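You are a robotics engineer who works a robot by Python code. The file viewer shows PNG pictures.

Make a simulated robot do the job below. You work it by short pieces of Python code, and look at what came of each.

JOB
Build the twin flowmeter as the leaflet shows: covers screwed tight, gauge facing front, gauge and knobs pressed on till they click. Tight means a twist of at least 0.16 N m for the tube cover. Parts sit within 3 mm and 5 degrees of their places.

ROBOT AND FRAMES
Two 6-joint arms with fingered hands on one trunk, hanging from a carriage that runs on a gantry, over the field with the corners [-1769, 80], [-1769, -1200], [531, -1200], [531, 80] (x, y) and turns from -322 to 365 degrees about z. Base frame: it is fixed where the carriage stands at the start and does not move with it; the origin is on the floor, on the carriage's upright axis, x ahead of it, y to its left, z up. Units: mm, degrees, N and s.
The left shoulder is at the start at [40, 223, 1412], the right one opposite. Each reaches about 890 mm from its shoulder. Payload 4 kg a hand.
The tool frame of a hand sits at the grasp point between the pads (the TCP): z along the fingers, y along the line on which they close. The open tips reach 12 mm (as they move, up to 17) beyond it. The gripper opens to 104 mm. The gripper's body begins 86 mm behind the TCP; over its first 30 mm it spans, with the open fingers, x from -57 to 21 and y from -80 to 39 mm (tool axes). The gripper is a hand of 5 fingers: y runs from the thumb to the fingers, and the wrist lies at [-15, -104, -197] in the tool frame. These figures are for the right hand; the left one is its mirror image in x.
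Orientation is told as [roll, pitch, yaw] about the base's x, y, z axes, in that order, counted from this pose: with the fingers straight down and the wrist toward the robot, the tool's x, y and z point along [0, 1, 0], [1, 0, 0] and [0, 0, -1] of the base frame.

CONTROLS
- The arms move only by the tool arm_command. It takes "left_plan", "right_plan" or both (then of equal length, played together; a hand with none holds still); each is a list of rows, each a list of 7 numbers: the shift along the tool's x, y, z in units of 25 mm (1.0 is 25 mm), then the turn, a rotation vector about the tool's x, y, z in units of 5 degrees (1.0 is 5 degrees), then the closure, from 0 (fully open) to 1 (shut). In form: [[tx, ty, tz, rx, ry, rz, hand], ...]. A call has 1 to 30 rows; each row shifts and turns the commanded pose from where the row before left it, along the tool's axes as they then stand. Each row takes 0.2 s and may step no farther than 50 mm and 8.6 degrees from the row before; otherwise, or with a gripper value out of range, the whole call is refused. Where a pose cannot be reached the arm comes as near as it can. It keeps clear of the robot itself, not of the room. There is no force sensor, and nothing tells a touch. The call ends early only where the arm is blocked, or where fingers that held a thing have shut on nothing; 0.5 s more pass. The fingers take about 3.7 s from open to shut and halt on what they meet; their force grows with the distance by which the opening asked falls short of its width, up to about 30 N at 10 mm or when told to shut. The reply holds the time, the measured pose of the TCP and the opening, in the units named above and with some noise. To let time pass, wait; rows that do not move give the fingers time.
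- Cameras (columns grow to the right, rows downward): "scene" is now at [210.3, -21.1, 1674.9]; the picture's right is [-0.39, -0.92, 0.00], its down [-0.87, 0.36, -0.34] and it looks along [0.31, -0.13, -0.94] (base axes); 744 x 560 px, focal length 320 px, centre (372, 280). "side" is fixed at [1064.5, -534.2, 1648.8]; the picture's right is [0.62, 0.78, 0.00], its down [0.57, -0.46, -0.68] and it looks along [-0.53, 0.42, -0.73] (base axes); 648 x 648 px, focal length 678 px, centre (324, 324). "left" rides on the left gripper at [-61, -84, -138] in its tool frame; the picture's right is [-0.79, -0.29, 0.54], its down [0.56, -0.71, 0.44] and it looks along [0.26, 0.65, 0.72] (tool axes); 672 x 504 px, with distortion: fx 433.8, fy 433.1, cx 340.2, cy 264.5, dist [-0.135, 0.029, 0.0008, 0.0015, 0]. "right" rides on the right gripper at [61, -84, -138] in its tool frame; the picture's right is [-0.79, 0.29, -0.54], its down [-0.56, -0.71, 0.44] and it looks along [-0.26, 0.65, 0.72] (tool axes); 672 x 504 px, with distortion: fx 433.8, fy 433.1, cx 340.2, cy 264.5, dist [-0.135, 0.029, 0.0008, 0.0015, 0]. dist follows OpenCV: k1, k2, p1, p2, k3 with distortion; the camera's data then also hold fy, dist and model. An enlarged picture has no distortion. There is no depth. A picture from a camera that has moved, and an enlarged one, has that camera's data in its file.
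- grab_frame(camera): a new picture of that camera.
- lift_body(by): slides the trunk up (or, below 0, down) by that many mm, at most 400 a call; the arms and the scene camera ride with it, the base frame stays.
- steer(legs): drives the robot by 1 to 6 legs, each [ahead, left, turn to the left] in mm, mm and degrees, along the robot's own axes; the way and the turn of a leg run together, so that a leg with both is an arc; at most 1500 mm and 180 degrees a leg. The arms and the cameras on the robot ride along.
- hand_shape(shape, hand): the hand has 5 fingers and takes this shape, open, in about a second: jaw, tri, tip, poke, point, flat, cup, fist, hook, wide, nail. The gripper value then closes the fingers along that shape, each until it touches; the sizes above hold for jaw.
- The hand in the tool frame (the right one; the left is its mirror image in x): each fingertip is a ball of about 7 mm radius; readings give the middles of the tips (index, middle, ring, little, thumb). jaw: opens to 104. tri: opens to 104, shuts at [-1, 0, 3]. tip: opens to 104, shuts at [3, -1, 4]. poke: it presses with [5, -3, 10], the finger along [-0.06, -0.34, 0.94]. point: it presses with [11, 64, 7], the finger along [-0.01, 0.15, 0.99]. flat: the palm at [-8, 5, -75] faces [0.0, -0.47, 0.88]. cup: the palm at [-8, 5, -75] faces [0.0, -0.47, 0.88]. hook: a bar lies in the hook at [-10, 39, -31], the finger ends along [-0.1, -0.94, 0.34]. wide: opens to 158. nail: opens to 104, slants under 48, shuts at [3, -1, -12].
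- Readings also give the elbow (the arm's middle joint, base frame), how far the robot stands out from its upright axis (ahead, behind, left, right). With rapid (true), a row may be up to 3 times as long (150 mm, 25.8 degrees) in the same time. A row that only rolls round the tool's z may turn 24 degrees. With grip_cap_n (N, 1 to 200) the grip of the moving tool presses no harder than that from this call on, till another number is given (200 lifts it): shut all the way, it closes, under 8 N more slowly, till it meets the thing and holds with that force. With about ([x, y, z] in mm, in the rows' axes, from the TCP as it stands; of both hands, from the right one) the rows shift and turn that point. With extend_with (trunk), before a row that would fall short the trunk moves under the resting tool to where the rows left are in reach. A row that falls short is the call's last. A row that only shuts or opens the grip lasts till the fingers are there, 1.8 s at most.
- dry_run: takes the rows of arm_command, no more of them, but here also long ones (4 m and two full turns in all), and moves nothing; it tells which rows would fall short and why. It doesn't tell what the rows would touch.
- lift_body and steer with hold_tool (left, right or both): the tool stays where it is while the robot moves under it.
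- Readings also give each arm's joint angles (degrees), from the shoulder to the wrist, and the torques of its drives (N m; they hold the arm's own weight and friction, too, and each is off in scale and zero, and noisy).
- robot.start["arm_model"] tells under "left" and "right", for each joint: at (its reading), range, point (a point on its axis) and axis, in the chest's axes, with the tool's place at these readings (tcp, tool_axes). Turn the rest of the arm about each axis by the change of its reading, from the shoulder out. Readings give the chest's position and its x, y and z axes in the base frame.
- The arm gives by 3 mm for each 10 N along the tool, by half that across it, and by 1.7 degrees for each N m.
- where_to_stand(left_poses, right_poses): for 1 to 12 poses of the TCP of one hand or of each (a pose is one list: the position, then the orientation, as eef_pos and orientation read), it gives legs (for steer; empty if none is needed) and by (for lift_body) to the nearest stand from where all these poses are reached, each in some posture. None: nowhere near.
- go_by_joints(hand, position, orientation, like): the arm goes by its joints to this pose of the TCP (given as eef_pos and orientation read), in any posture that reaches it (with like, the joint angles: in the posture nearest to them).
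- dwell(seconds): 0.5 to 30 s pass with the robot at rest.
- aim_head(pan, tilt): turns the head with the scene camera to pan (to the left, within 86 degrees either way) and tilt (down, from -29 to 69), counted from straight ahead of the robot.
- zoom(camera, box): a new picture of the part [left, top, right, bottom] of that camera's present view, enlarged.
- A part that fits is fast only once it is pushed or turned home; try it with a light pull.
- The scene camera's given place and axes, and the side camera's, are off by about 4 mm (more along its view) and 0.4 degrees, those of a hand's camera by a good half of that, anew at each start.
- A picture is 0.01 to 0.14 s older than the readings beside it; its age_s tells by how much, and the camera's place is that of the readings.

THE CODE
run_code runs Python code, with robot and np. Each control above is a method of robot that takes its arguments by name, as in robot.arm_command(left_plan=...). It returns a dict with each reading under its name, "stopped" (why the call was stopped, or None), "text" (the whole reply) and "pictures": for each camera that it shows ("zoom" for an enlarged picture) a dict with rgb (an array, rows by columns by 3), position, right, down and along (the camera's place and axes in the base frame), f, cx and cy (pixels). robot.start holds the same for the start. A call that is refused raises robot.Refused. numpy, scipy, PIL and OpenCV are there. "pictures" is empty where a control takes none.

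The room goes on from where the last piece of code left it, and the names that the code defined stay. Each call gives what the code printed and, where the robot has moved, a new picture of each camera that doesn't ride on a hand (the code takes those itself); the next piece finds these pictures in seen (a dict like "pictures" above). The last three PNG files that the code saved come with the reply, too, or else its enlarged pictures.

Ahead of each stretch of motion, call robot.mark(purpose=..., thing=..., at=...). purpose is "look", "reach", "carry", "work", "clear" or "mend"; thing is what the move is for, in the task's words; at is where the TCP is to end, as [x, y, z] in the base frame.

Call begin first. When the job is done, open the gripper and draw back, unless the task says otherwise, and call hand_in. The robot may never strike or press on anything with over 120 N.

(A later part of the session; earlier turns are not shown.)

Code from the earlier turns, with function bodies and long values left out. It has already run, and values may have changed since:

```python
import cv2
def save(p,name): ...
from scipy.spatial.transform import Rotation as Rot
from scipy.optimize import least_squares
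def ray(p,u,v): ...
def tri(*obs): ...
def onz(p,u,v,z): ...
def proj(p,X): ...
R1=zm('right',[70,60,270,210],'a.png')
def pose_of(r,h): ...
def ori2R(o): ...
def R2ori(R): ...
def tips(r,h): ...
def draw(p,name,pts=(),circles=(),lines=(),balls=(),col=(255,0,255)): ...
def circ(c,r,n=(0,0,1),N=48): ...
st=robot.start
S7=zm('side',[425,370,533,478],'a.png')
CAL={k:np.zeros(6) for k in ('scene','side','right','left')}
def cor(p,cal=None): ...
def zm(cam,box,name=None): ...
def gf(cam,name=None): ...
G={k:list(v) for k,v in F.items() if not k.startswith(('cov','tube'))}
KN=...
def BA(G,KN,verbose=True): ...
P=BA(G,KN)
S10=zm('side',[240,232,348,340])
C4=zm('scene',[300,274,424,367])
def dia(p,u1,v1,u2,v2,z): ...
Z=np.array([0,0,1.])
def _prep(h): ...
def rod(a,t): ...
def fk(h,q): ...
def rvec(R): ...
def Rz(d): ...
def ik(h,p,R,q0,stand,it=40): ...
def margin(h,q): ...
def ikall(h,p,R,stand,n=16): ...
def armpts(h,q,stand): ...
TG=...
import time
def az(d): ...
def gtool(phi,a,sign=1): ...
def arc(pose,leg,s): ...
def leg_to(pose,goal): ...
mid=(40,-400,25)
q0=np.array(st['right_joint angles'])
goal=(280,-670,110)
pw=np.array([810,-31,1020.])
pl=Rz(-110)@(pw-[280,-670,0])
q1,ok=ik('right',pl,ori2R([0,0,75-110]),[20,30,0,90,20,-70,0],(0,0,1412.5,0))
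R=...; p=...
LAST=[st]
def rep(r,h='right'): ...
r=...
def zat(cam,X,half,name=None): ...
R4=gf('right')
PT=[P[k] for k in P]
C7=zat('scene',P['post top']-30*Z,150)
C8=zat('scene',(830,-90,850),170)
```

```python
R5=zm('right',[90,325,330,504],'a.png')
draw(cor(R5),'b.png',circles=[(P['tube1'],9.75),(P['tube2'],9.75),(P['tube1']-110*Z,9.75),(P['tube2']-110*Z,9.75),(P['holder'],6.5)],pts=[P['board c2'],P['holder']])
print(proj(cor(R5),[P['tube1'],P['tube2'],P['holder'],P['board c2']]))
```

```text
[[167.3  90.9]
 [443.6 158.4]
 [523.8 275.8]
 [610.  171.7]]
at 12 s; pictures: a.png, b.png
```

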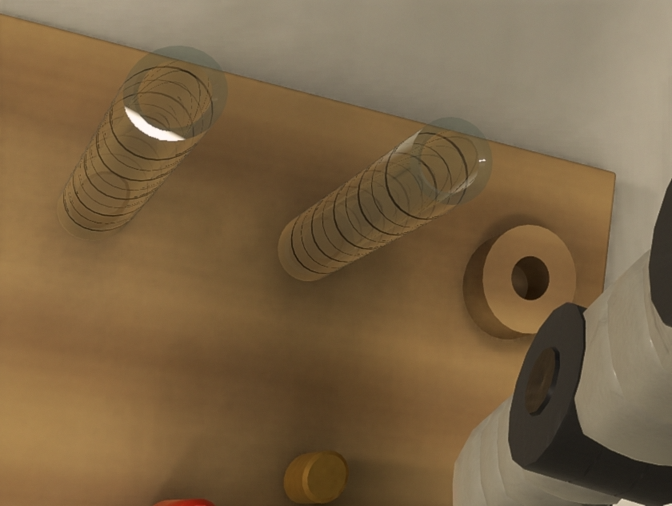

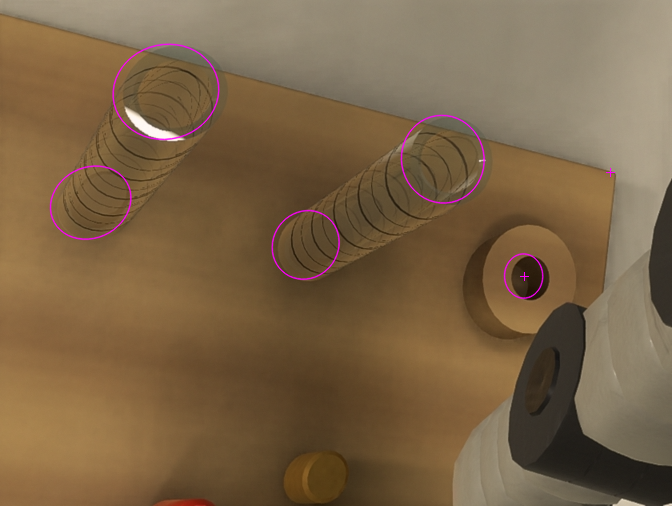

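```python
def add(n,*obs): G.setdefault(n,[]).extend(obs)
add('tube1',(R5,175,93),(C8,254,92)); add('tube2',(R5,450,161),(C8,391,87)); add('holder',(R5,530,278),(C8,405,186))
add('board c2',(R5,616,173),(C8,430,120)); add('filter top',(R5,323,476),(C8,334,299))
add('gauge ctr',(C8,565,292)); add('blue top',(C8,537,413)); add('green top',(C8,318,419)); add('float1 top',(C8,296,311)); add('board c1',(C8,548,497))
add('sockG top',(C7,557,229)); add('sockB top',(C7,196,307)); add('post top',(C7,384,248)); add('stemG top',(C7,440,155)); add('stemB top',(C7,251,196))
add('blk c2',(C7,578,113)); add('blk c3',(C7,73,220)); add('blk c4',(C7,130,412)); add('blk c1',(C7,647,295)); add('board c4',(C7,688,151))
SHOT={}
def skey(p): return (p['cam'],)+tuple(np.round(p['position'],1))
def BA(G,KN,verbose=True):
    cams=list(CAL); names=list(G)
    pics={id(p):p for n in names for p,_,_ in G[n]}; pics.update({id(k[1]):k[1] for k in KN})
    shots=sorted({skey(p) for p in pics.values() if p['cam']!='side'}); ns=len(shots)
    X0=np.array([tri(*[(cor(p),u,v) for p,u,v in G[n]])[0] for n in names])
    Ms={}
    for i,p in pics.items():
        M=np.array([p['right'],p['down'],p['along']],float).T;U,_,Vt=np.linalg.svd(M);Ms[i]=U@Vt
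    def nrm(p,u,v):
        d=np.array([p['right'],p['down'],p['along']],float)@ray(p,u,v)[1];return d[:2]/d[2]
    OB=[(j,id(p),nrm(p,u,v)) for j,n in enumerate(names) for p,u,v in G[n]]
    KO=[(Xi,id(p),nrm(p,u,v)) for Xi,p,u,v in KN]
    def rv(v):
        t=np.linalg.norm(v);return rod(v/t,np.radians(t)) if t>0 else np.eye(3)
    def res(x,show=False):
        cal={c:x[6*i:6*i+6] for i,c in enumerate(cams)}; sh={s:x[24+6*i:30+6*i] for i,s in enumerate(shots)}; X=x[24+6*ns:].reshape(-1,3); out=[]
        C={};C0_={}
        for i,p in pics.items():
            c=cal[p['cam']];C0_[i]=(p['position']+Ms[i]@c[:3],Ms[i]@rv(c[3:]))
            c=c+sh.get(skey(p),0);C[i]=(p['position']+Ms[i]@c[:3],Ms[i]@rv(c[3:]))
        for c in cams:
            s=1 if c in('scene','side') else 0.55
            out+=list(cal[c]/(s*np.array([3,3,5,.3,.3,.3])))
        for s in shots: out+=list(sh[s]/np.array([.35,.35,.35,.07,.07,.07]))
        es={}
        for j,i,m in OB:
            d=(X[j]-C[i][0])@C[i][1];e=d[:2]-m*d[2];out+=list(e/(0.2+d[2]/3500));es.setdefault(j,[]).append(np.linalg.norm(e))
        if show:
            for j,n in enumerate(names): print(n,X[j],np.array(es[j]))
        for Xi,i,m in KO:
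            c=C0_[i] if pics[i]['cam'] in('left','right') else C[i]
            d=(Xi-c[0])@c[1];e=d[:2]-m*d[2];out+=list(e/(0.6 if d[2]<300 else 1.0))
            if show: print('tip',pics[i]['cam'],e,end=';')
        D=dict(zip(names,X))
        for grp in (['board c1','board c2','board c3','board c4'],['blk c1','blk c2','blk c3','blk c4'],['sockG top','sockB top'],['blue top','green top'],['plate c1','plate c2','plate c4'],['tube1','tube2']):
            z=np.array([D[g][2] for g in grp]); out+=list((z-z.mean())/0.3)
        return np.array(out)
    x0=np.r_[np.concatenate([CAL[c] for c in cams]),np.zeros(6*ns),X0.ravel()]
    s=least_squares(res,x0,loss='soft_l1',f_scale=2,x_scale='jac',max_nfev=25)
    if verbose: res(s.x,True);print()
    for i,c in enumerate(cams): CAL[c]=s.x[6*i:6*i+6]; print(c,np.round(CAL[c],2).tolist())
    if verbose:
        for i,k in enumerate(shots): print(k[0],np.round(s.x[24+6*i:30+6*i],2).tolist())
    return dict(zip(names,s.x[24+6*ns:].reshape(-1,3)))
t0=time.time();P=BA(G,KN);print(time.time()-t0)
```

```text
sockG top [471.3 -52.8 872.7] [0.3 0.3 0.6]
sockB top [324.4 -80.6 872.8] [0.1 0.3 0.1]
post top [397.9 -66.9 889.4] [0.1 0.2 0.2]
stemG top [429.  -16.7 871.5] [0.3 0.1 0.2]
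stemB top [350.7 -31.9 871.6] [0.1 0.1 0.1]
blk c1 [510.  -74.6 851.4] [1.  0.4 0.5]
blk c2 [493.9  11.6 851.2] [0.1 0.  0.1]
blk c3 [279.5 -28.8 851.3] [0.2 0.3 0.4]
blk c4 [ 296.8 -115.2  851.1] [0.8 1.1 0.3]
plate c2 [502.3  23.1 815. ] [0.1 0.2]
plate c1 [522.8 -82.5 815. ] [0.5 0.6]
plate c4 [ 289.2 -127.6  815.2] [0.4 0.8]
gauge ctr [936.4 -89.5 826.3] [0.9 0.2 0.3 0.2 0.1 0.3]
blue top [ 899.7 -151.9  832.8] [0.5 0.3 0.3 0.4 0.6 0.3]
green top [ 800.1 -149.7  832.7] [0.5 0.3 0.4 0.1]
filter top [824.2 -90.  831.1] [0.3 0.1 0.3 0.3 0.4 0.1 0.3]
float1 top [ 791.5 -104.   851.3] [0.7 0.1 0.1 0.1 0.3 0.4]
float2 top [ 592.2 -199.5  842.1] [0.2 0.1 0.1]
board c1 [ 909.3 -185.   811.6] [0.  0.8 0.3 0.3 0.4]
board c2 [909.9  12.9 811.6] [0.3 0.2 0.2 0.2 0.1 0.3]
board c3 [ 551.8 -184.4  811.5] [0.4 0.4 0.1]
board c4 [552.   13.2 811.6] [0.3 0.2 0.1]
holder [875.5 -31.2 827.7] [0.4 0.4 0.4 0.1 0.1 0.2]
tube1 [751.2 -31.3 922.1] [0.2 0.2 0.4 0.1 0.2]
tube2 [810.9 -31.3 922. ] [0.2 0.3 0.  0.1 0.4]
tip side [-1.1 -0.6];tip side [-0.  -0.7];tip side [ 0.9 -0.6];tip side [0.6 2.5];tip scene [-0.3 -1.3];tip scene [1.4 1.8];tip scene [0.3 0.6];tip right [-0.2  0.5];tip right [ 0.4 -0.1];tip side [ 0.6 -0.6];tip side [0.2 0.1];tip side [-0.9 -0.4];tip left [ 0.1 -0.4];tip left [ 0.3 -0.4];
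scene [1.4, -2.45, 1.16, 0.0, -0.25, -0.03]
side [0.94, -0.78, -0.36, 0.15, 0.26, 0.09]
right [1.31, 1.01, -1.58, -0.05, -0.0, 0.44]
left [1.93, -3.19, -0.43, 0.3, -0.01, 0.12]
left [-0.06, 0.14, -0.01, 0.0, -0.02, 0.02]
right [0.2, -0.02, 0.04, 0.0, 0.04, 0.04]
right [-0.22, -0.06, -0.07, 0.0, -0.05, 0.01]
scene [-0.01, 0.01, 0.07, -0.02, -0.03, -0.02]
scene [0.03, -0.04, -0.06, 0.02, 0.01, 0.02]
1.8423330783843994
at 12 s; pictures: none, as the robot has not moved
```

```python
from scipy.interpolate import CubicSpline, PchipInterpolator
from scipy.spatial.transform import Slerp
CMD={}
def sync(h='right'):
    p,R=pose_of(LAST[-1],h); CMD[h]=[p,R,CMD.get(h,[0,0,0.0])[2]]
sync('right');sync('left')
def clo(w): return float(np.clip(1-w/104,0,1))
def path(h,wps,blend=25,step=30,rstep=7.5,start=None,ease=True,nmin=1):
    """poses along a polyline with rounded corners; wps: (pos,R or None)"""
    p0,R0_=(start or CMD[h])[:2]
    ps=[np.array(p0,float)];Rs=[R0_]
    for w in wps:
        ps.append(np.array(w[0],float));Rs.append(Rs[-1] if w[1] is None else w[1])
    sl=Slerp(np.arange(len(Rs)),Rot.from_matrix(np.array(Rs)))
    L=[np.linalg.norm(ps[i+1]-ps[i]) for i in range(len(ps)-1)]
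    D=[];U=[]
    def lin(u):
        i=min(int(u),len(ps)-2);return ps[i]+(ps[i+1]-ps[i])*(u-i)
    bl=blend if hasattr(blend,'__len__') else [blend]*len(ps)
    u0=0
    for i in range(1,len(ps)):
        if i<len(ps)-1:
            a=min(bl[i-1]/max(L[i-1],1e-6),0.5);b=min(bl[i-1]/max(L[i],1e-6),0.5)
        else: a=b=0
        for u in np.linspace(u0,i-a,60): D.append(lin(u));U.append(u)
        if i<len(ps)-1:
            A,B,Cc=lin(i-a),ps[i],lin(i+b)
            for t in np.linspace(0,1,30): D.append((1-t)**2*A+2*t*(1-t)*B+t*t*Cc);U.append((1-t)**2*(i-a)+2*t*(1-t)*i+t*t*(i+b))
            u0=i+b
    D=np.array(D);U=np.clip(U,0,len(ps)-1);RR=sl(U)
    dp=np.linalg.norm(np.diff(D,axis=0),axis=1);dr=np.degrees((RR[:-1].inv()*RR[1:]).magnitude())
    S=np.r_[0,np.cumsum(np.maximum(dp/step,dr/rstep)+1e-9)]
    n=max(nmin,int(np.ceil(S[-1]-1e-6)),1);w=np.ones(n)
    if ease and S[-1]>1.5:
        while True:
            w=np.ones(n);w[0]=0.5;w[-1]=0.35
            if n>3: w[-2]=0.7
            if w.sum()>=S[-1]: break
            n+=1
    s=np.cumsum(w)/w.sum()*S[-1]
    pos=np.stack([np.interp(s,S,D[:,k]) for k in range(3)],1);u=np.clip(np.interp(s,S,U),0,len(ps)-1)
    return list(zip(pos,sl(u).as_matrix()))
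def rows_of(h,poses,c):
    p,R=CMD[h][:2];rows=[]
    cs=c if hasattr(c,'__len__') else [c]*len(poses)
    for (pn,Rn),ci in zip(poses,cs):
        rows.append([float(v) for v in np.r_[R.T@(pn-p)/25,np.degrees(rvec(R.T@Rn))/5,ci]]);p,R=pn,Rn
    return rows
def stand_now():
    r=LAST[-1];return tuple(r['chest position'])+(r['robot x, y, heading'][2],)
def sim(h,poses,show=False):
    q=np.array(LAST[-1][h+'_joint angles']);m=999;dm=0
    for p,R in poses:
        qn,ok=ik(h,p,R,q,stand_now());m=min(m,margin(h,qn) if ok else -1);dm=max(dm,np.abs(qn-q).max());q=qn
        if show: print(p,R2ori(R),q,ok)
    return round(m,1),round(dm,1)
def run(h,poses,c=None,**kw):
    c=CMD[h][2] if c is None else c
    rows=rows_of(h,poses,c);assert len(rows)<=30,len(rows)
    m=sim(h,poses)
    if m[0]<0 and not kw.pop('force',False): raise Exception('IK margin %s'%(m,))
    r=robot.arm_command(**{h+'_plan':rows},**kw);rep(r,h)
    CMD[h]=[poses[-1][0].copy(),poses[-1][1].copy(),rows[-1][6]]
    p,R=pose_of(r,h);print('  rows',len(rows),'margin',m,'err',p-CMD[h][0],np.round(np.degrees(rvec(R@CMD[h][1].T)),2).tolist())
    extra=r['text'].split('head pan, tilt')[-1].split('\n')[1:]
    if extra: print('  ',extra)
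    return r
def go(wps,c=None,h='right',blend=25,step=30,rstep=7.5,nmin=1,ease=True,**kw):
    return run(h,path(h,wps,blend,step,rstep,ease=ease,nmin=nmin),c,**kw)
def grip(c,n=1,h='right',**kw):
    return run(h,[(CMD[h][0],CMD[h][1])]*n,c,**kw)
Y75=ori2R([0,0,75])
def tcp_for(X,R,off): return np.array(X,float)-R@np.array(off,float)
g=tcp_for([*P['tube2'][:2],900],Y75,[-1,0.3,0])
r=go([(g+50*Z,Y75),(g,None)],c=clo(34),step=12)
print(r['pictures'].keys())
R6=zat('right',g-20*Z,60);draw(cor(R6),'a.png',circles=[(P['tube2'],9.75),(P['tube2']-110*Z,9.75)],balls=[(t,7) for t in tips(r,'right')])
S12=zat('side',g,70);draw(cor(S12),'b.png',circles=[(P['tube2'],9.75),(P['tube2']-110*Z,9.75)],balls=[(t,7) for t in tips(r,'right')])
C9=zat('scene',g+30*Z,130);draw(cor(C9),'c.png',circles=[(P['tube2'],9.75),(P['tube2']-110*Z,9.75)],balls=[(t,7) for t in tips(r,'right')])
```

```text
t 14.6 stop None | pos [809.8, -29.9, 900.5] ori [0.1, 0.1, 74.9] w 34.9
  tips [[7.8, 23.8, 3.8], [-10.0, 23.8, 4.2], [-25.7, -7.5, -54.6], [-41.3, -10.4, -61.5], [-0.4, -25.3, 2.8]]
  q [5.8, 47.8, 0.0, 59.1, 38.7, -39.3, 18.2] tau [8.65, 17.46, -0.39, 4.57, -1.13, 0.72, 0.13] chest [279.4, -676.2, 1411.9] [278.7, -677.8, 109.9]
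  rows 12 margin (np.float64(51.4), np.float64(3.4)) err [-0.1  1.4  0.5] [-0.07, 0.12, -0.1]
dict_keys([])
at 15 s; pictures: scene, side, a.png, b.png, c.png
```

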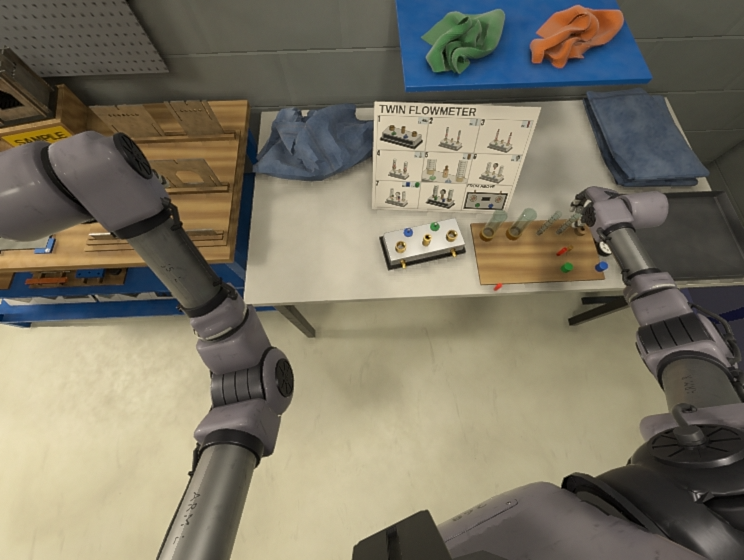

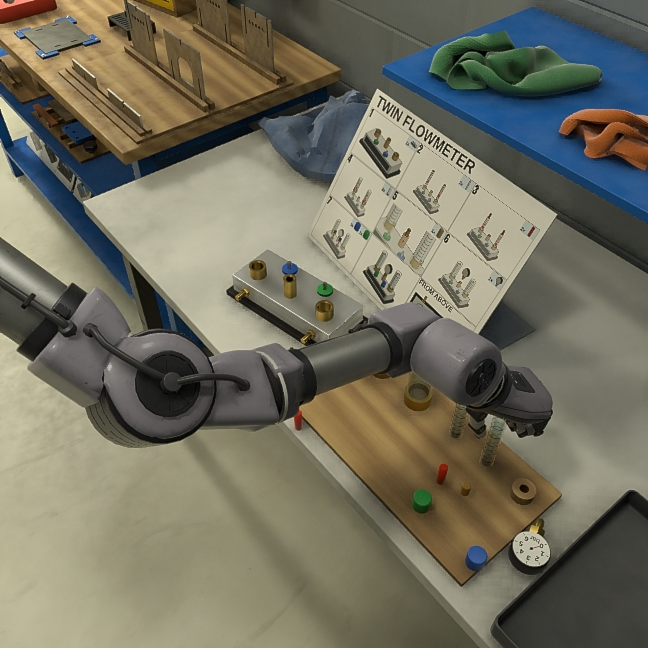

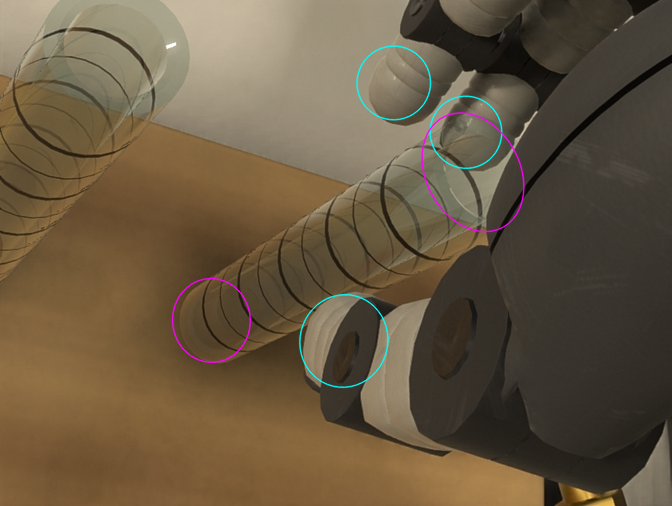

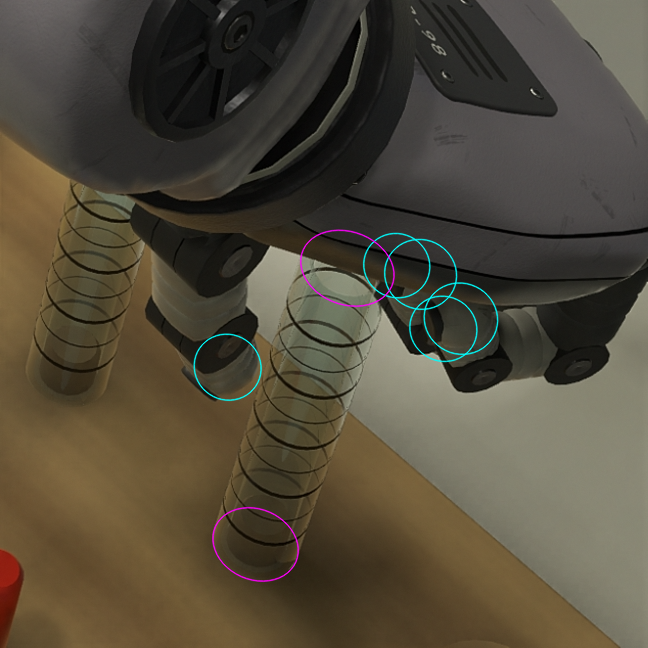

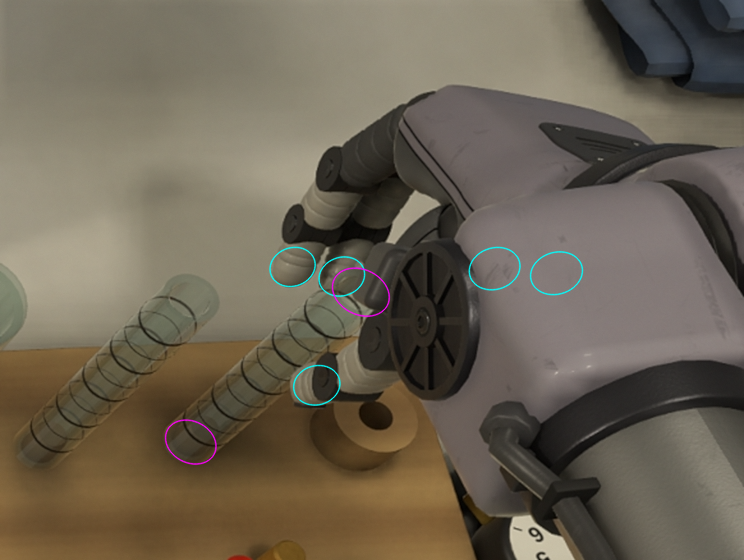

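```python
sync()
g=tcp_for([*P['tube2'][:2],900],Y75,[-1,0,0])
r=go([(g,Y75)],c=1.0,nmin=5,grip_cap_n=12)
def look3(X,circles=(),pts=(),half=(60,70,100),lines=(),cams=('right','side','scene'),balls=True):
    out=[]
    for cam,hf,nm in zip(cams,half,'abc'):
        p=zat(cam,X,hf);draw(cor(p),nm+'.png',circles=circles,pts=pts,lines=lines,balls=[(t,7) for t in tips(LAST[-1],'right')[[0,1,4]]] if balls else ());out.append(p)
    return out
V=look3(g-30*Z,circles=[(P['tube2'],9.75),(P['tube2']-110*Z,9.75)])
```

```text
t 17.1 stop None | pos [811.1, -31.4, 899.7] ori [0.1, 0.1, 74.9] w 11.7
  tips [[6.7, 13.0, 3.3], [-10.6, 13.3, 4.4], [-26.9, -5.0, -66.2], [-43.8, -6.9, -69.8], [0.6, -13.6, 3.4]]
  q [5.3, 47.9, 0.0, 59.3, 38.8, -39.1, 18.4] tau [9.3, 17.32, -0.18, 4.38, -0.99, 0.67, 0.04] chest [279.3, -676.1, 1411.9] [278.7, -677.8, 109.9]
  rows 5 margin (np.float64(57.2), np.float64(0.3)) err [ 1.1 -0.4 -0.3] [-0.07, 0.12, -0.1]
at 17 s; pictures: scene, side, a.png, b.png, c.png
```

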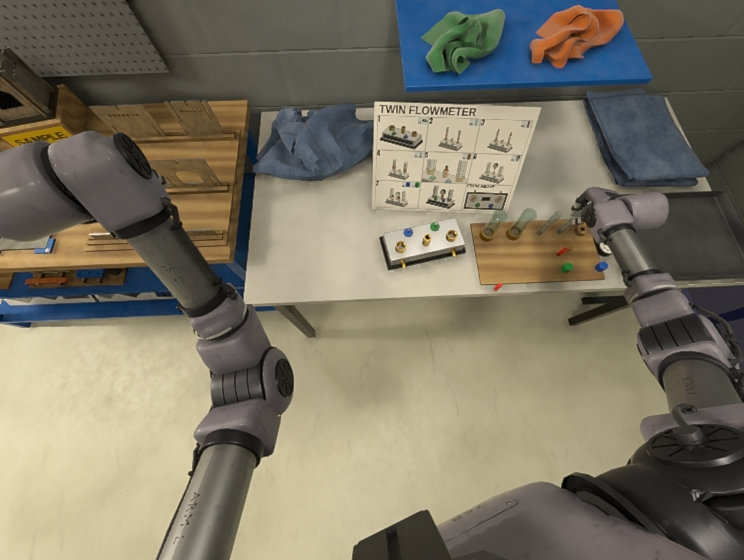

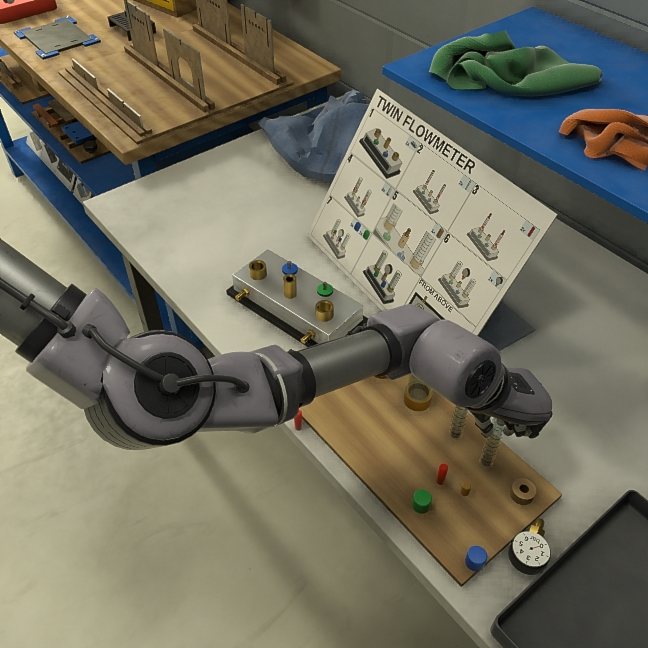

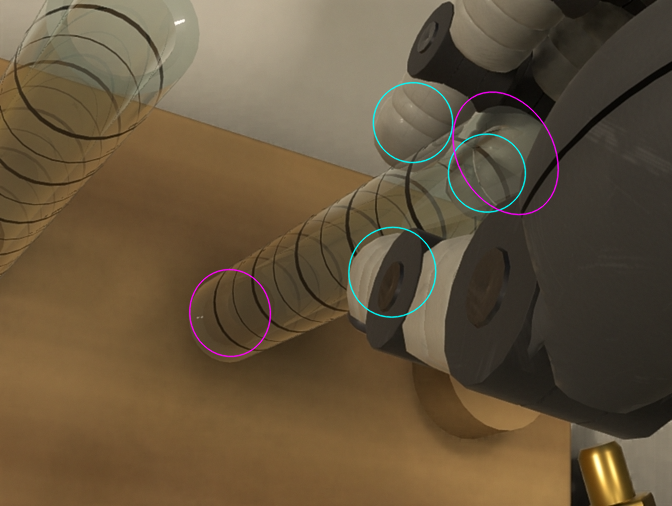

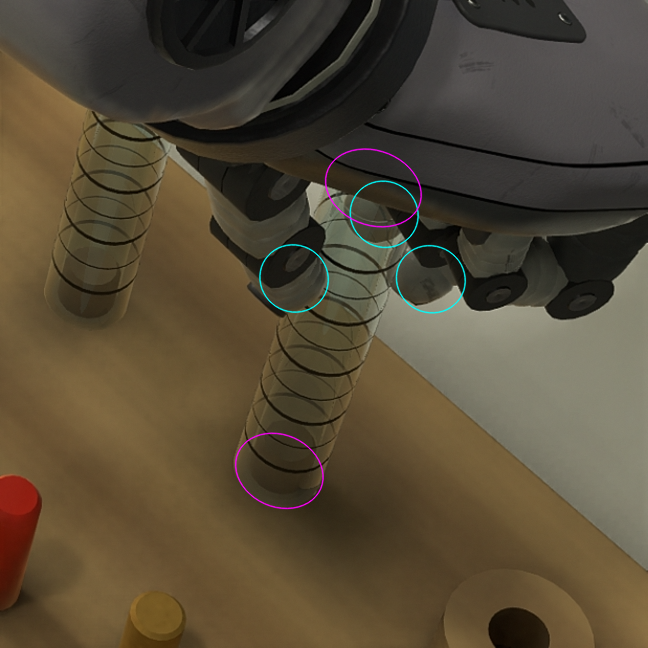

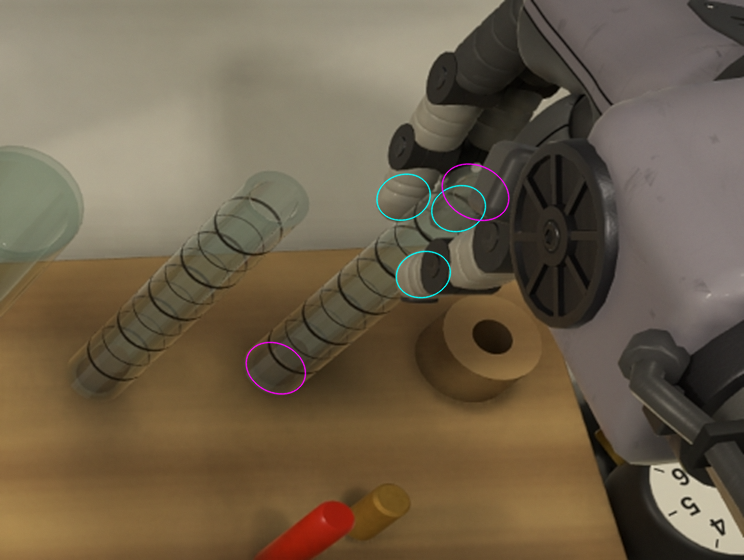

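```python
sB=P['sockB top'].copy(); sG=P['sockG top'].copy()
robot.mark(purpose='carry',thing='flow tube',at=[float(sB[0]),float(sB[1]),940])
hv=tcp_for([*sB[:2],970],Y75,[-1,0.5,0])
Y90=ori2R([0,0,90])
r=go([(g+58*Z,None),((760,-112,990),None),((420,-105,1000),Y90),(hv+25*Z,Y90),(hv,None)],blend=[28,60,60,20],step=38)
p,R=pose_of(r,'right');bot=p+R@[-1,0.5,88.3]
V=look3(bot+25*Z,circles=[(bot,9.75),(bot+110*Z,9.75),(sB,14.75)],half=(60,75,100))
```

```text
Traceback (most recent call last):
  File "code26", line 6, in <module>
    r=go([(g+58*Z,None),((760,-112,990),None),((420,-105,1000),Y90),(hv+25*Z,Y90),(hv,None)],blend=[28,60,60,20],step=38)
  File "code24", line 70, in go
    return run(h,path(h,wps,blend,step,rstep,ease=ease,nmin=nmin),c,**kw)
  File "code24", line 62, in run
    if m[0]<0 and not kw.pop('force',False): raise Exception('IK margin %s'%(m,))
                                             ^^^^^^^^^^^^^^^^^^^^^^^^^^^^^^^^^^^^
Exception: IK margin (-1, np.float64(33.8))
at 17 s; pictures: none, as the robot has not moved
```

```python
ps=path('right',[(g+58*Z,None),((760,-112,990),None),((420,-105,1000),Y90),(hv+25*Z,Y90),(hv,None)],[28,60,60,20],38)
print(sim('right',ps,True))
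```

```text
[810.  -31.  918.1] [ 0.  0. 75.] [  2.9  50.1   0.   63.7  38.9 -40.8  21.7] True
[806.5 -36.6 953.1] [ 0.  0. 75.] [ -4.   56.    0.   73.   40.2 -43.   30. ] True
[790.2 -63.  970.6] [ 0.  0. 75.] [-18.3  64.2   0.   84.7  38.  -39.7  46.8] True
[769.1 -90.2 981.5] [ 0.  0. 75.] [-41.3  80.2   0.   93.   26.1 -28.8  80.6] True
[ 737.9 -106.5  988.8] [ 0.   0.  75.2] [-42.3  79.5   0.  102.   27.  -34.6  80.6] False
[ 702.1 -110.8  991.7] [ 0.   0.  77.6] [-49.5  87.8   0.  103.6  13.9 -32.7  99.9] False
[ 665.8 -110.1  992.8] [ 0.   0.  79.2] [-51.3  91.    0.  106.9  10.1 -35.2 106.3] True
[ 629.5 -109.3  993.8] [ 0.   0.  80.8] [-57.6 100.9   0.  108.6   4.  -35.6 121.4] True
[ 593.3 -108.6  994.9] [ 0.   0.  82.4] [-61.3 109.2   0.  110.4   1.1 -37.3 131.6] True
[ 557.  -107.8  996. ] [ 0.  0. 84.] [-64.  117.2   0.  112.   -0.  -39.2 139.5] True
[ 520.7 -107.1  997. ] [ 0.   0.  85.6] [-65.9 125.2   0.  113.2   0.1 -40.9 146.3] True
[ 484.5 -106.3  998.1] [ 0.   0.  87.2] [-66.  133.1   0.  114.1   1.  -42.  152.2] False
[ 448.2 -104.8  998.9] [ 0.   0.  89.2] [-66.  141.    0.  114.1   2.1 -42.1 157.5] False
[ 412.1 -100.8  998.8] [ 0.  0. 90.] [-66.  147.    0.  113.3   4.5 -41.5 162.9] False
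[376.5 -94.1 997.7] [ 0.  0. 90.] [-66.  147.    0.  111.8   7.5 -40.4 168.5] False
[341.3 -85.3 995.9] [ 0.  0. 90.] [-66.  147.    0.  110.   10.4 -39.  172. ] False
[323.3 -80.8 982.7] [ 0.  0. 90.] [-66.  147.    0.  107.9  10.8 -38.6 172. ] False
[323.3 -80.8 970. ] [ 0.  0. 90.] [-66.  147.    0.  106.7   9.9 -39.  172. ] False
(-1, np.float64(33.8))
at 17 s; pictures: none, as the robot has not moved
```

```python
hv=tcp_for([*sB[:2],970],Y90,[-1,0.5,0])
wA=[(g+40*Z,None),((775,-78,945),None),((600,-88,975),None),((430,-85,1000),Y90),(hv+25*Z,Y90),(hv,None)]
ps=path('right',wA,[15,30,60,60,20],38);print(sim('right',ps,True))
print(robot.dry_run(right_plan=rows_of('right',ps,1.0))['text'])
```

```text
[810.  -31.  918.2] [ 0.  0. 75.] [  2.9  50.1   0.   63.8  38.9 -40.8  21.7] True
[798.3 -46.8 941.7] [ 0.  0. 75.] [ -6.6  55.3   0.   74.9  37.9 -41.8  33. ] True
[772.9 -72.1 945.5] [ 0.  0. 75.] [-16.8  58.7   0.   84.9  32.5 -40.9  46.6] True
[738.3 -80.1 951.3] [ 0.  0. 75.] [-18.9  58.    0.   91.6  27.2 -44.9  52.9] True
[702.5 -82.1 957.4] [ 0.  0. 75.] [-17.1  54.6   0.   96.5  23.1 -51.   54.2] True
[666.7 -84.2 963.6] [ 0.  0. 75.] [-14.2  49.8   0.  100.7  19.1 -57.6  53.4] True
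[630.9 -86.  969.6] [ 0.  0. 75.] [-10.7  43.7   0.  104.   14.8 -64.2  51.2] True
[595.  -87.  975.4] [ 0.   0.  75.5] [ -6.9  36.9   0.  106.4  10.4 -70.   47.6] True
[559.1 -87.2 981. ] [ 0.   0.  78.6] [ -3.7  30.8   0.  108.1   7.4 -73.6  41.6] True
[523.1 -86.6 986.3] [ 0.   0.  81.8] [ -0.4  24.3   0.  109.    4.1 -76.5  35.5] True
[487.1 -86.  991.6] [ 0.  0. 85.] [  2.7  17.8   0.  109.2   0.6 -78.8  29.5] True
[451.  -85.3 995.8] [ 0.   0.  88.4] [  5.6  11.5   0.  108.8  -2.7 -80.1  23.5] True
[414.7 -84.3 997.9] [ 0.  0. 90.] [  8.3   4.7   0.  107.2  -7.7 -80.6  19.5] True
[378.4 -83.1 997.6] [ 0.  0. 90.] [ 10.8  -2.1   0.  104.3 -13.9 -79.9  17.7] True
[342.1 -81.8 995.9] [ 0.  0. 90.] [ 12.9  -8.1   0.  100.7 -19.7 -78.1  17.1] True
[323.4 -81.1 982.7] [ 0.  0. 90.] [ 13.2 -10.6   0.   97.1 -22.4 -74.9  18. ] True
[323.4 -81.1 970. ] [ 0.  0. 90.] [ 12.6 -10.3   0.   95.5 -22.3 -72.8  18.8] True
(np.float64(12.4), np.float64(13.5))
every row is in reach
right fingertips at the last pose, as now bent (base frame): [[317.0, -70.0, 966.0], [334.0, -70.0, 966.0], [352.0, -88.0, 1036.0], [368.0, -91.0, 1040.0], [325.0, -97.0, 967.0]]
at 17 s; pictures: scene, side
```

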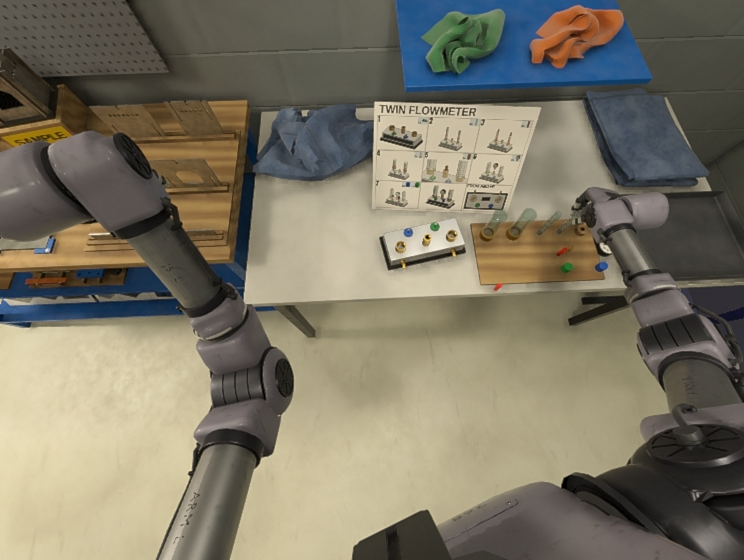

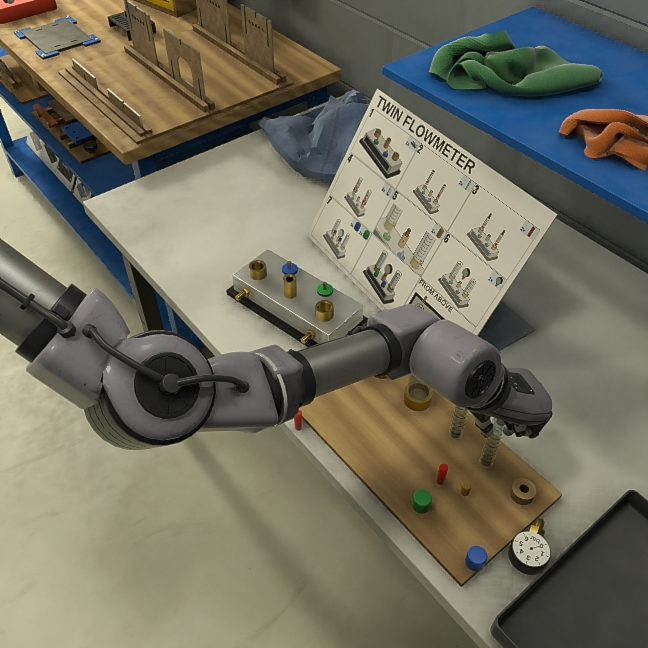

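```python
def lift(h,dzs):
    p,R=CMD[h][:2];return [(p+dz*Z,R) for dz in dzs]
def carry(dzs,wps,blend=25,step=36,h='right',rstep=7.5):
    a=lift(h,dzs);return a+path(h,wps,blend,step,rstep,start=a[-1])
ps=carry([6,18,34,52],[((785,-70,965),None),((740,-80,968),None),((600,-86,980),None),((430,-85,1000),Y90),(hv+25*Z,Y90),(hv,None)],[20,20,60,60,20])
print(sim('right',ps),len(ps))
robot.mark(purpose='carry',thing='flow tube',at=[float(sB[0]),float(sB[1]),940])
r=run('right',ps)
p,R=pose_of(r,'right');bot=p+R@[-1,0.5,88.3]
V=look3(bot+25*Z,circles=[(bot,9.75),(bot+110*Z,9.75),(sB,14.75)],half=(60,75,100))
```

```text
(np.float64(12.4), np.float64(15.0)) 21
t 21.7 stop None | pos [323.8, -83.7, 968.2] ori [0.0, 0.0, 90.1] w 12.2
  tips [[7.0, 13.2, 2.3], [-9.9, 11.6, 4.0], [-27.2, -3.8, -66.3], [-43.1, -7.5, -71.2], [0.6, -13.6, 3.4]]
  q [12.1, -10.3, 0.0, 95.8, -22.2, -72.6, 18.6] tau [13.17, -1.8, -0.11, 7.37, -1.03, 0.81, 0.09] chest [279.4, -676.2, 1411.9] [278.7, -677.8, 109.9]
  rows 21 margin (np.float64(12.4), np.float64(15.0)) err [ 0.4 -2.6 -1.8] [0.0, 0.0, 0.1]
at 22 s; pictures: scene, side, a.png, b.png, c.png
```

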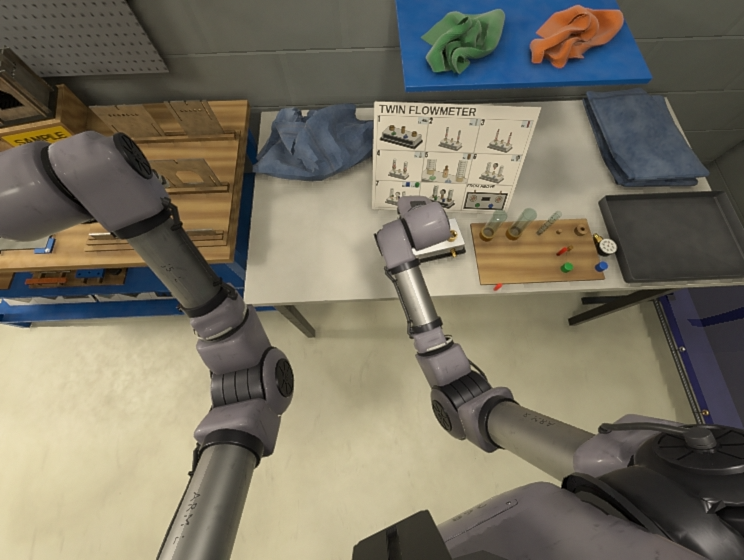

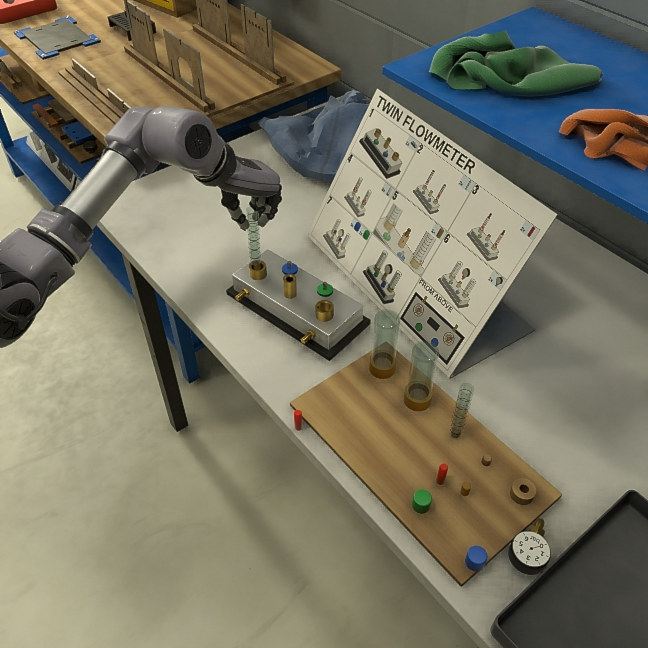

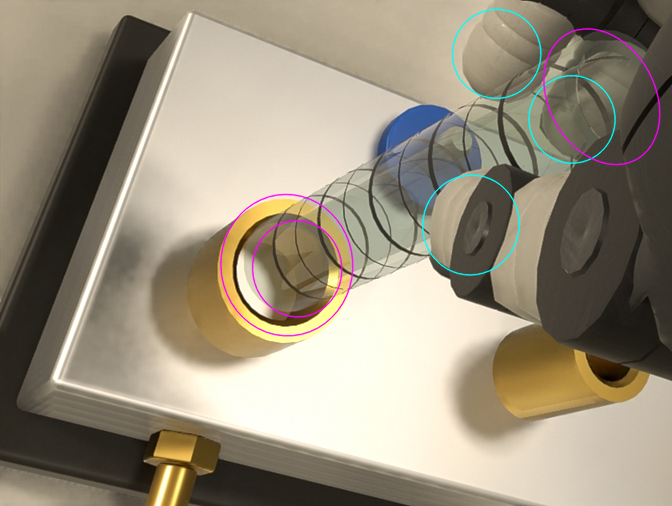

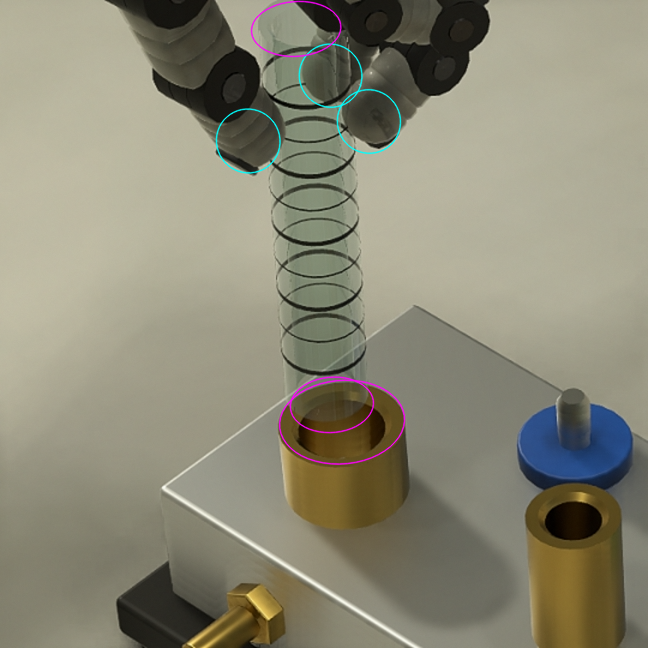

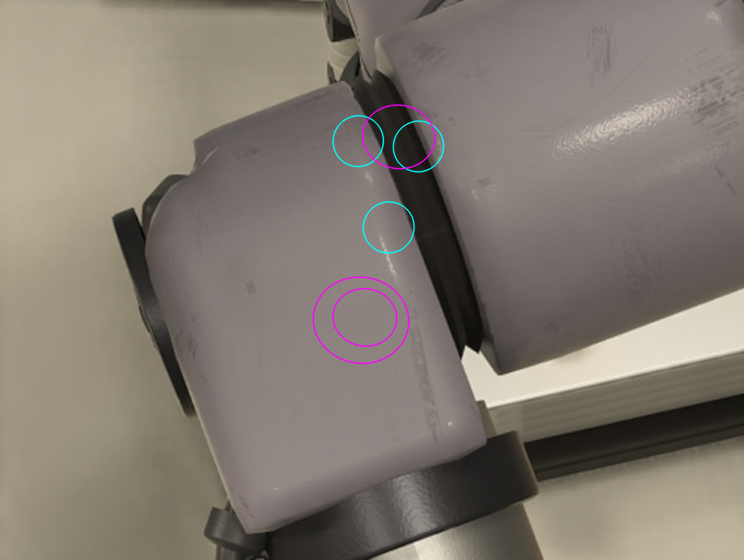

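```python
from scipy.ndimage import map_coordinates, gaussian_filter
from scipy.optimize import minimize
def ridge(p,s):
    key=('rg',s)
    if key not in p:
        g_=np.log(np.asarray(p['rgb'],float).mean(2)+15).astype(np.float32)
        bh=cv2.morphologyEx(g_,cv2.MORPH_BLACKHAT,cv2.getStructuringElement(cv2.MORPH_ELLIPSE,(9,9)))
        p[key]=gaussian_filter(np.minimum(bh,0.6),s)
    return p[key]
def samp(im,u): return map_coordinates(im,[u[:,1]-0.5,u[:,0]-0.5],order=1,mode='constant')
def axis_of(a,b): v=np.array([np.tan(np.radians(a)),np.tan(np.radians(b)),1]);return v/np.linalg.norm(v)
def tube_pts(bot,ax,h0,dh,rr): return np.vstack([circ(bot+ax*(h0+dh*i),rr,ax,60) for i in range(6)])
s7=cor(S7);c8=cor(C8);r1=cor(R1)
best=[]
for h0 in (12,15,18):
  for dh in (15.5,16.2,17):
    x=np.array([h0,dh,9.75,0,0])
    for s in (3,1.2):
        f=lambda x:-sum(samp(ridge(v,s),proj(v,tube_pts(P[t]-110*Z+[x[3],x[4],0],Z,*x[:3]))).mean() for v in (s7,) for t in ('tube1','tube2'))
        o=minimize(f,x,method='Nelder-Mead',options=dict(initial_simplex=np.vstack([x,x+0.4*np.eye(5)])));x=o.x
    best.append((o.fun,x))
best.sort(key=lambda b:b[0]);print([(round(b[0],3),np.round(b[1],2).tolist()) for b in best[:3]])
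RING=best[0][1][:3]
def grad(p,s):
    key=('gr',s)
    if key not in p:
        im=np.sqrt(np.asarray(p['rgb'],float)+5)
        p[key]=[(gaussian_filter(im[...,k],s,order=(0,1)),gaussian_filter(im[...,k],s,order=(1,0))) for k in range(3)]
    return p[key]
def edge_score(p,curves,s,cap=0.5):
    tot=0;n=0
    for c in curves:
        u=proj(p,c);t=np.gradient(u,axis=0);t/=np.linalg.norm(t,axis=1)[:,None]+1e-9
        m=np.sqrt(sum((samp(gx,u)*t[:,1]-samp(gy,u)*t[:,0])**2 for gx,gy in grad(p,s)))*s
        tot+=np.log1p(m/cap).sum();n+=len(m)
    return tot/n
def cyl_curves(p,bot,ax,rr,H,top=True,bottom=True,sides=True,hs=None):
    """visible outline of an opaque upright cylinder"""
    d=p['position']-bot;d=d-ax*(d@ax);D=np.linalg.norm(d);d/=D;e=np.cross(ax,d);al=np.arccos(min(rr/D,1));cs=[]
    if top: cs.append(circ(bot+ax*H,rr,ax,48))
    if bottom:
        t=np.linspace(-al,al,24);cs.append(bot+rr*(np.outer(np.cos(t),d)+np.outer(np.sin(t),e)))
    if sides:
        h=np.linspace(*(hs or (0,H)),12)
        for sg in (1,-1): cs.append(bot+rr*(np.cos(al)*d+sg*np.sin(al)*e)+np.outer(h,ax))
    return cs
def nm(f,x,st=0.5):
    x=np.array(x,float);o=minimize(f,x,method='Nelder-Mead',options=dict(initial_simplex=np.vstack([x,x+st*np.eye(len(x))]),xatol=0.02,fatol=1e-5));return o.x,o.fun
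def shifted(p,d):
    q=dict(p);q['position']=p['position']+d;return q
def anchor(p,curves_fn,X):
    """shift the camera across its line of sight so that a known fixed feature matches"""
    d=X-p['position'];d/=np.linalg.norm(d);a=np.cross(d,Z);a/=np.linalg.norm(a);b=np.cross(d,a);x=[0,0]
    for s in (2.5,1.2):
        grad(p,s);x,f=nm(lambda x:-edge_score(shifted(p,a*x[0]+b*x[1]),curves_fn(p),s),x)
    print('  anchor',p['cam'],np.round(a*x[0]+b*x[1],2).tolist(),round(-f,2));return shifted(p,a*x[0]+b*x[1])
# socket geometry from the unobstructed views
vs=[cor(S10),cor(C4),cor(C7)]
for nme,r0_,H0 in (('sockB top',14.75,20),('sockG top',14.75,20),('post top',11,36)):
    x=np.r_[P[nme],r0_,H0]
    for s in (2,1): x,f=nm(lambda x:-sum(edge_score(v,cyl_curves(v,x[:3]-x[4]*Z,Z,x[3],x[4]),s) for v in vs),x)
    print(nme,np.round(x,2).tolist(),round(f,2))
```

```text
[(np.float64(-0.594), [16.98, 19.88, 9.89, 0.33, -0.73]), (np.float64(-0.388), [21.95, 14.91, 9.88, 0.34, -0.73]), (np.float64(-0.388), [22.28, 14.9, 9.87, 0.45, -0.93])]
sockB top [324.54, -81.01, 872.2, 14.87, 19.97] -3.47
sockG top [471.65, -52.76, 872.12, 14.87, 19.9] -3.51
post top [398.11, -66.97, 888.24, 10.94, 35.92] -3.6
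at 22 s; pictures: none, as the robot has not moved
```

```python
sB=np.array([324.54,-81.01,872.15]);sG=np.array([471.65,-52.76,872.15]);post=np.array([398.1,-66.93,888.2])
def tube_pts(bot,ax,h0,dh,rr): return np.vstack([circ(bot+ax*(h0+dh*i/2),rr,ax,60) for i in range(9)])
vs=[s7,c8,r1,cor(R5)];x=[16.3,19.88,9.89,0,0]
for s in (2.5,1.2): x,f=nm(lambda x:-sum(samp(ridge(v,s),proj(v,tube_pts(P[t]-110*Z+[x[3],x[4],0],Z,*x[:3]))).mean() for v in vs for t in ('tube1','tube2')),x,0.3)
print(np.round(x,2).tolist(),f);RING=x[:3]
def sock_fn(c,r_=14.87,H=20): return lambda p:cyl_curves(p,c-H*Z,Z,r_,H)
def fit_tube(vs,bot0,a0=(0,0)):
    best=None
    for da in ((0,0),(2,0),(-2,0),(0,2),(0,-2)):
        x=np.r_[bot0+55*Z,np.array(a0)+da]
        for s in (5,2.5,1.2):
            x,f=nm(lambda x:-sum(samp(ridge(v,s),proj(v,tube_pts(x[:3]-55*axis_of(*x[3:]),axis_of(*x[3:]),*RING))).mean() for v in vs),x,s/3)
        if best is None or f<best[0]: best=(f,x)
    f,x=best;ax=axis_of(*x[3:]);b=x[:3]-55*ax;print('tube bottom',np.round(b,2).tolist(),'tilt x,y',np.round(x[3:],2).tolist(),'score',round(-f,3));return b,ax
va=[anchor(cor(v),sock_fn(sB),sB) for v in V[:2]]
b,ax=fit_tube(va,bot);print('offset to socket',b-sB)
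def show_tube(va,b,ax,S):
    for v,n in zip(va,'abc'): draw(v,n+'.png',circles=[(b+ax*h,9.9,ax) for h in (0,RING[0],RING[0]+4*RING[1],110)]+[(S,14.87)])
show_tube(va,b,ax,sB)
```

```text
[14.59, 19.95, 9.9, -0.48, 0.64] -1.4443950653076172
  anchor right [-0.06, 0.61, 0.21] 1.16
  anchor side [0.0, -0.06, -0.04] 1.19
tube bottom [322.15, -82.9, 882.39] tilt x,y [2.33, 0.19] score 0.536
offset to socket [-2.4 -1.9 10.2]
at 22 s; pictures: a.png, b.png
```

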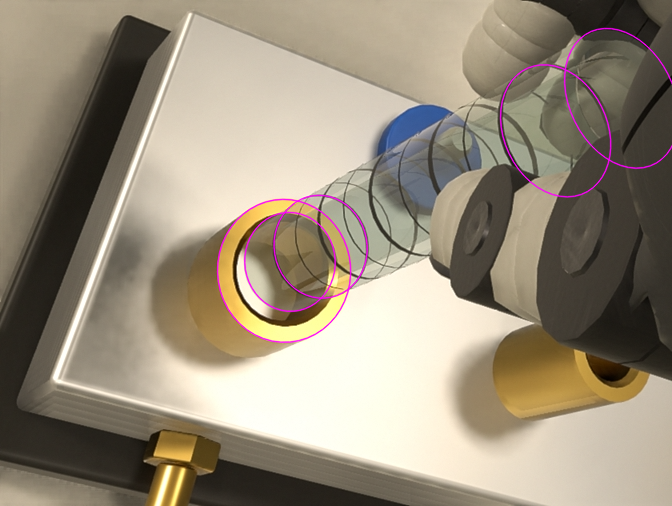

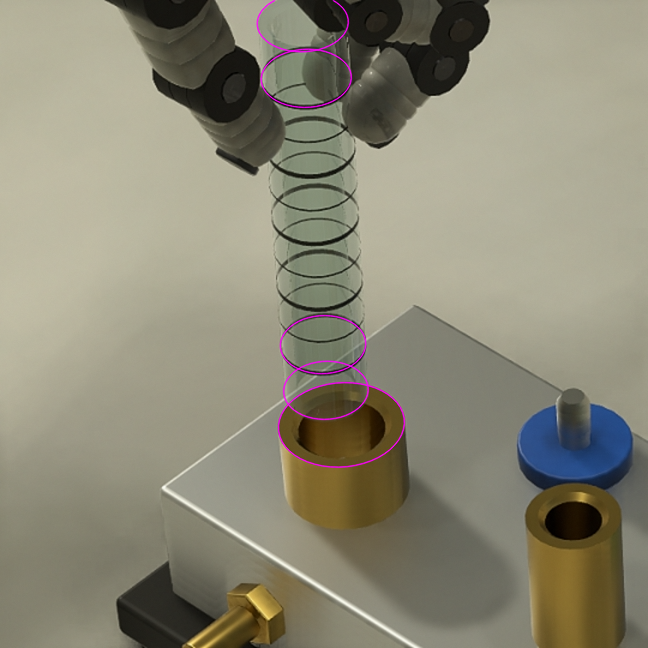

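```python
def align(b,ax,target,h='right',tax=Z):
    v=np.cross(ax,tax);s=np.linalg.norm(v);D=rod(v/s,np.arcsin(s)) if s>1e-9 else np.eye(3)
    p,_=pose_of(LAST[-1],h);pn=np.array(target)+D@(p-b)
    return CMD[h][0]+(pn-p),D@CMD[h][1]
pn,Rn=align(b,ax,sB+3.5*Z)
r=go([(pn,Rn)],nmin=3)
V=[zat(c,sB+30*Z,hf) for c,hf in (('right',60),('side',75))]
va=[anchor(cor(v),sock_fn(sB),sB) for v in V]
b,ax=fit_tube(va,sB+3.5*Z);print('offset to socket',b-sB);show_tube(va,b,ax,sB)
```

```text
t 22.6 stop None | pos [324.0, -81.3, 963.0] ori [-2.3, -0.6, 90.1] w 12.2
  tips [[7.0, 13.2, 2.3], [-9.9, 11.6, 4.0], [-27.2, -3.8, -66.3], [-43.1, -7.5, -71.2], [0.6, -13.6, 3.4]]
  q [12.6, -11.0, 0.0, 93.5, -25.2, -71.1, 18.7] tau [13.89, -2.79, 0.34, 6.82, -1.2, 0.85, 0.08] chest [279.3, -676.2, 1411.9] [278.7, -677.8, 109.9]
  rows 3 margin (np.float64(11.8), np.float64(1.2)) err [ 1.7 -1.8 -0.3] [0.41, 0.03, 0.1]
  anchor right [-1.51, -1.24, -0.91] 0.74
  anchor side [-0.06, -0.05, 0.03] 1.17
tube bottom [326.25, -79.79, 877.72] tilt x,y [0.19, -0.36] score 0.429
offset to socket [1.7 1.2 5.6]
at 23 s; pictures: scene, side, a.png, b.png
```

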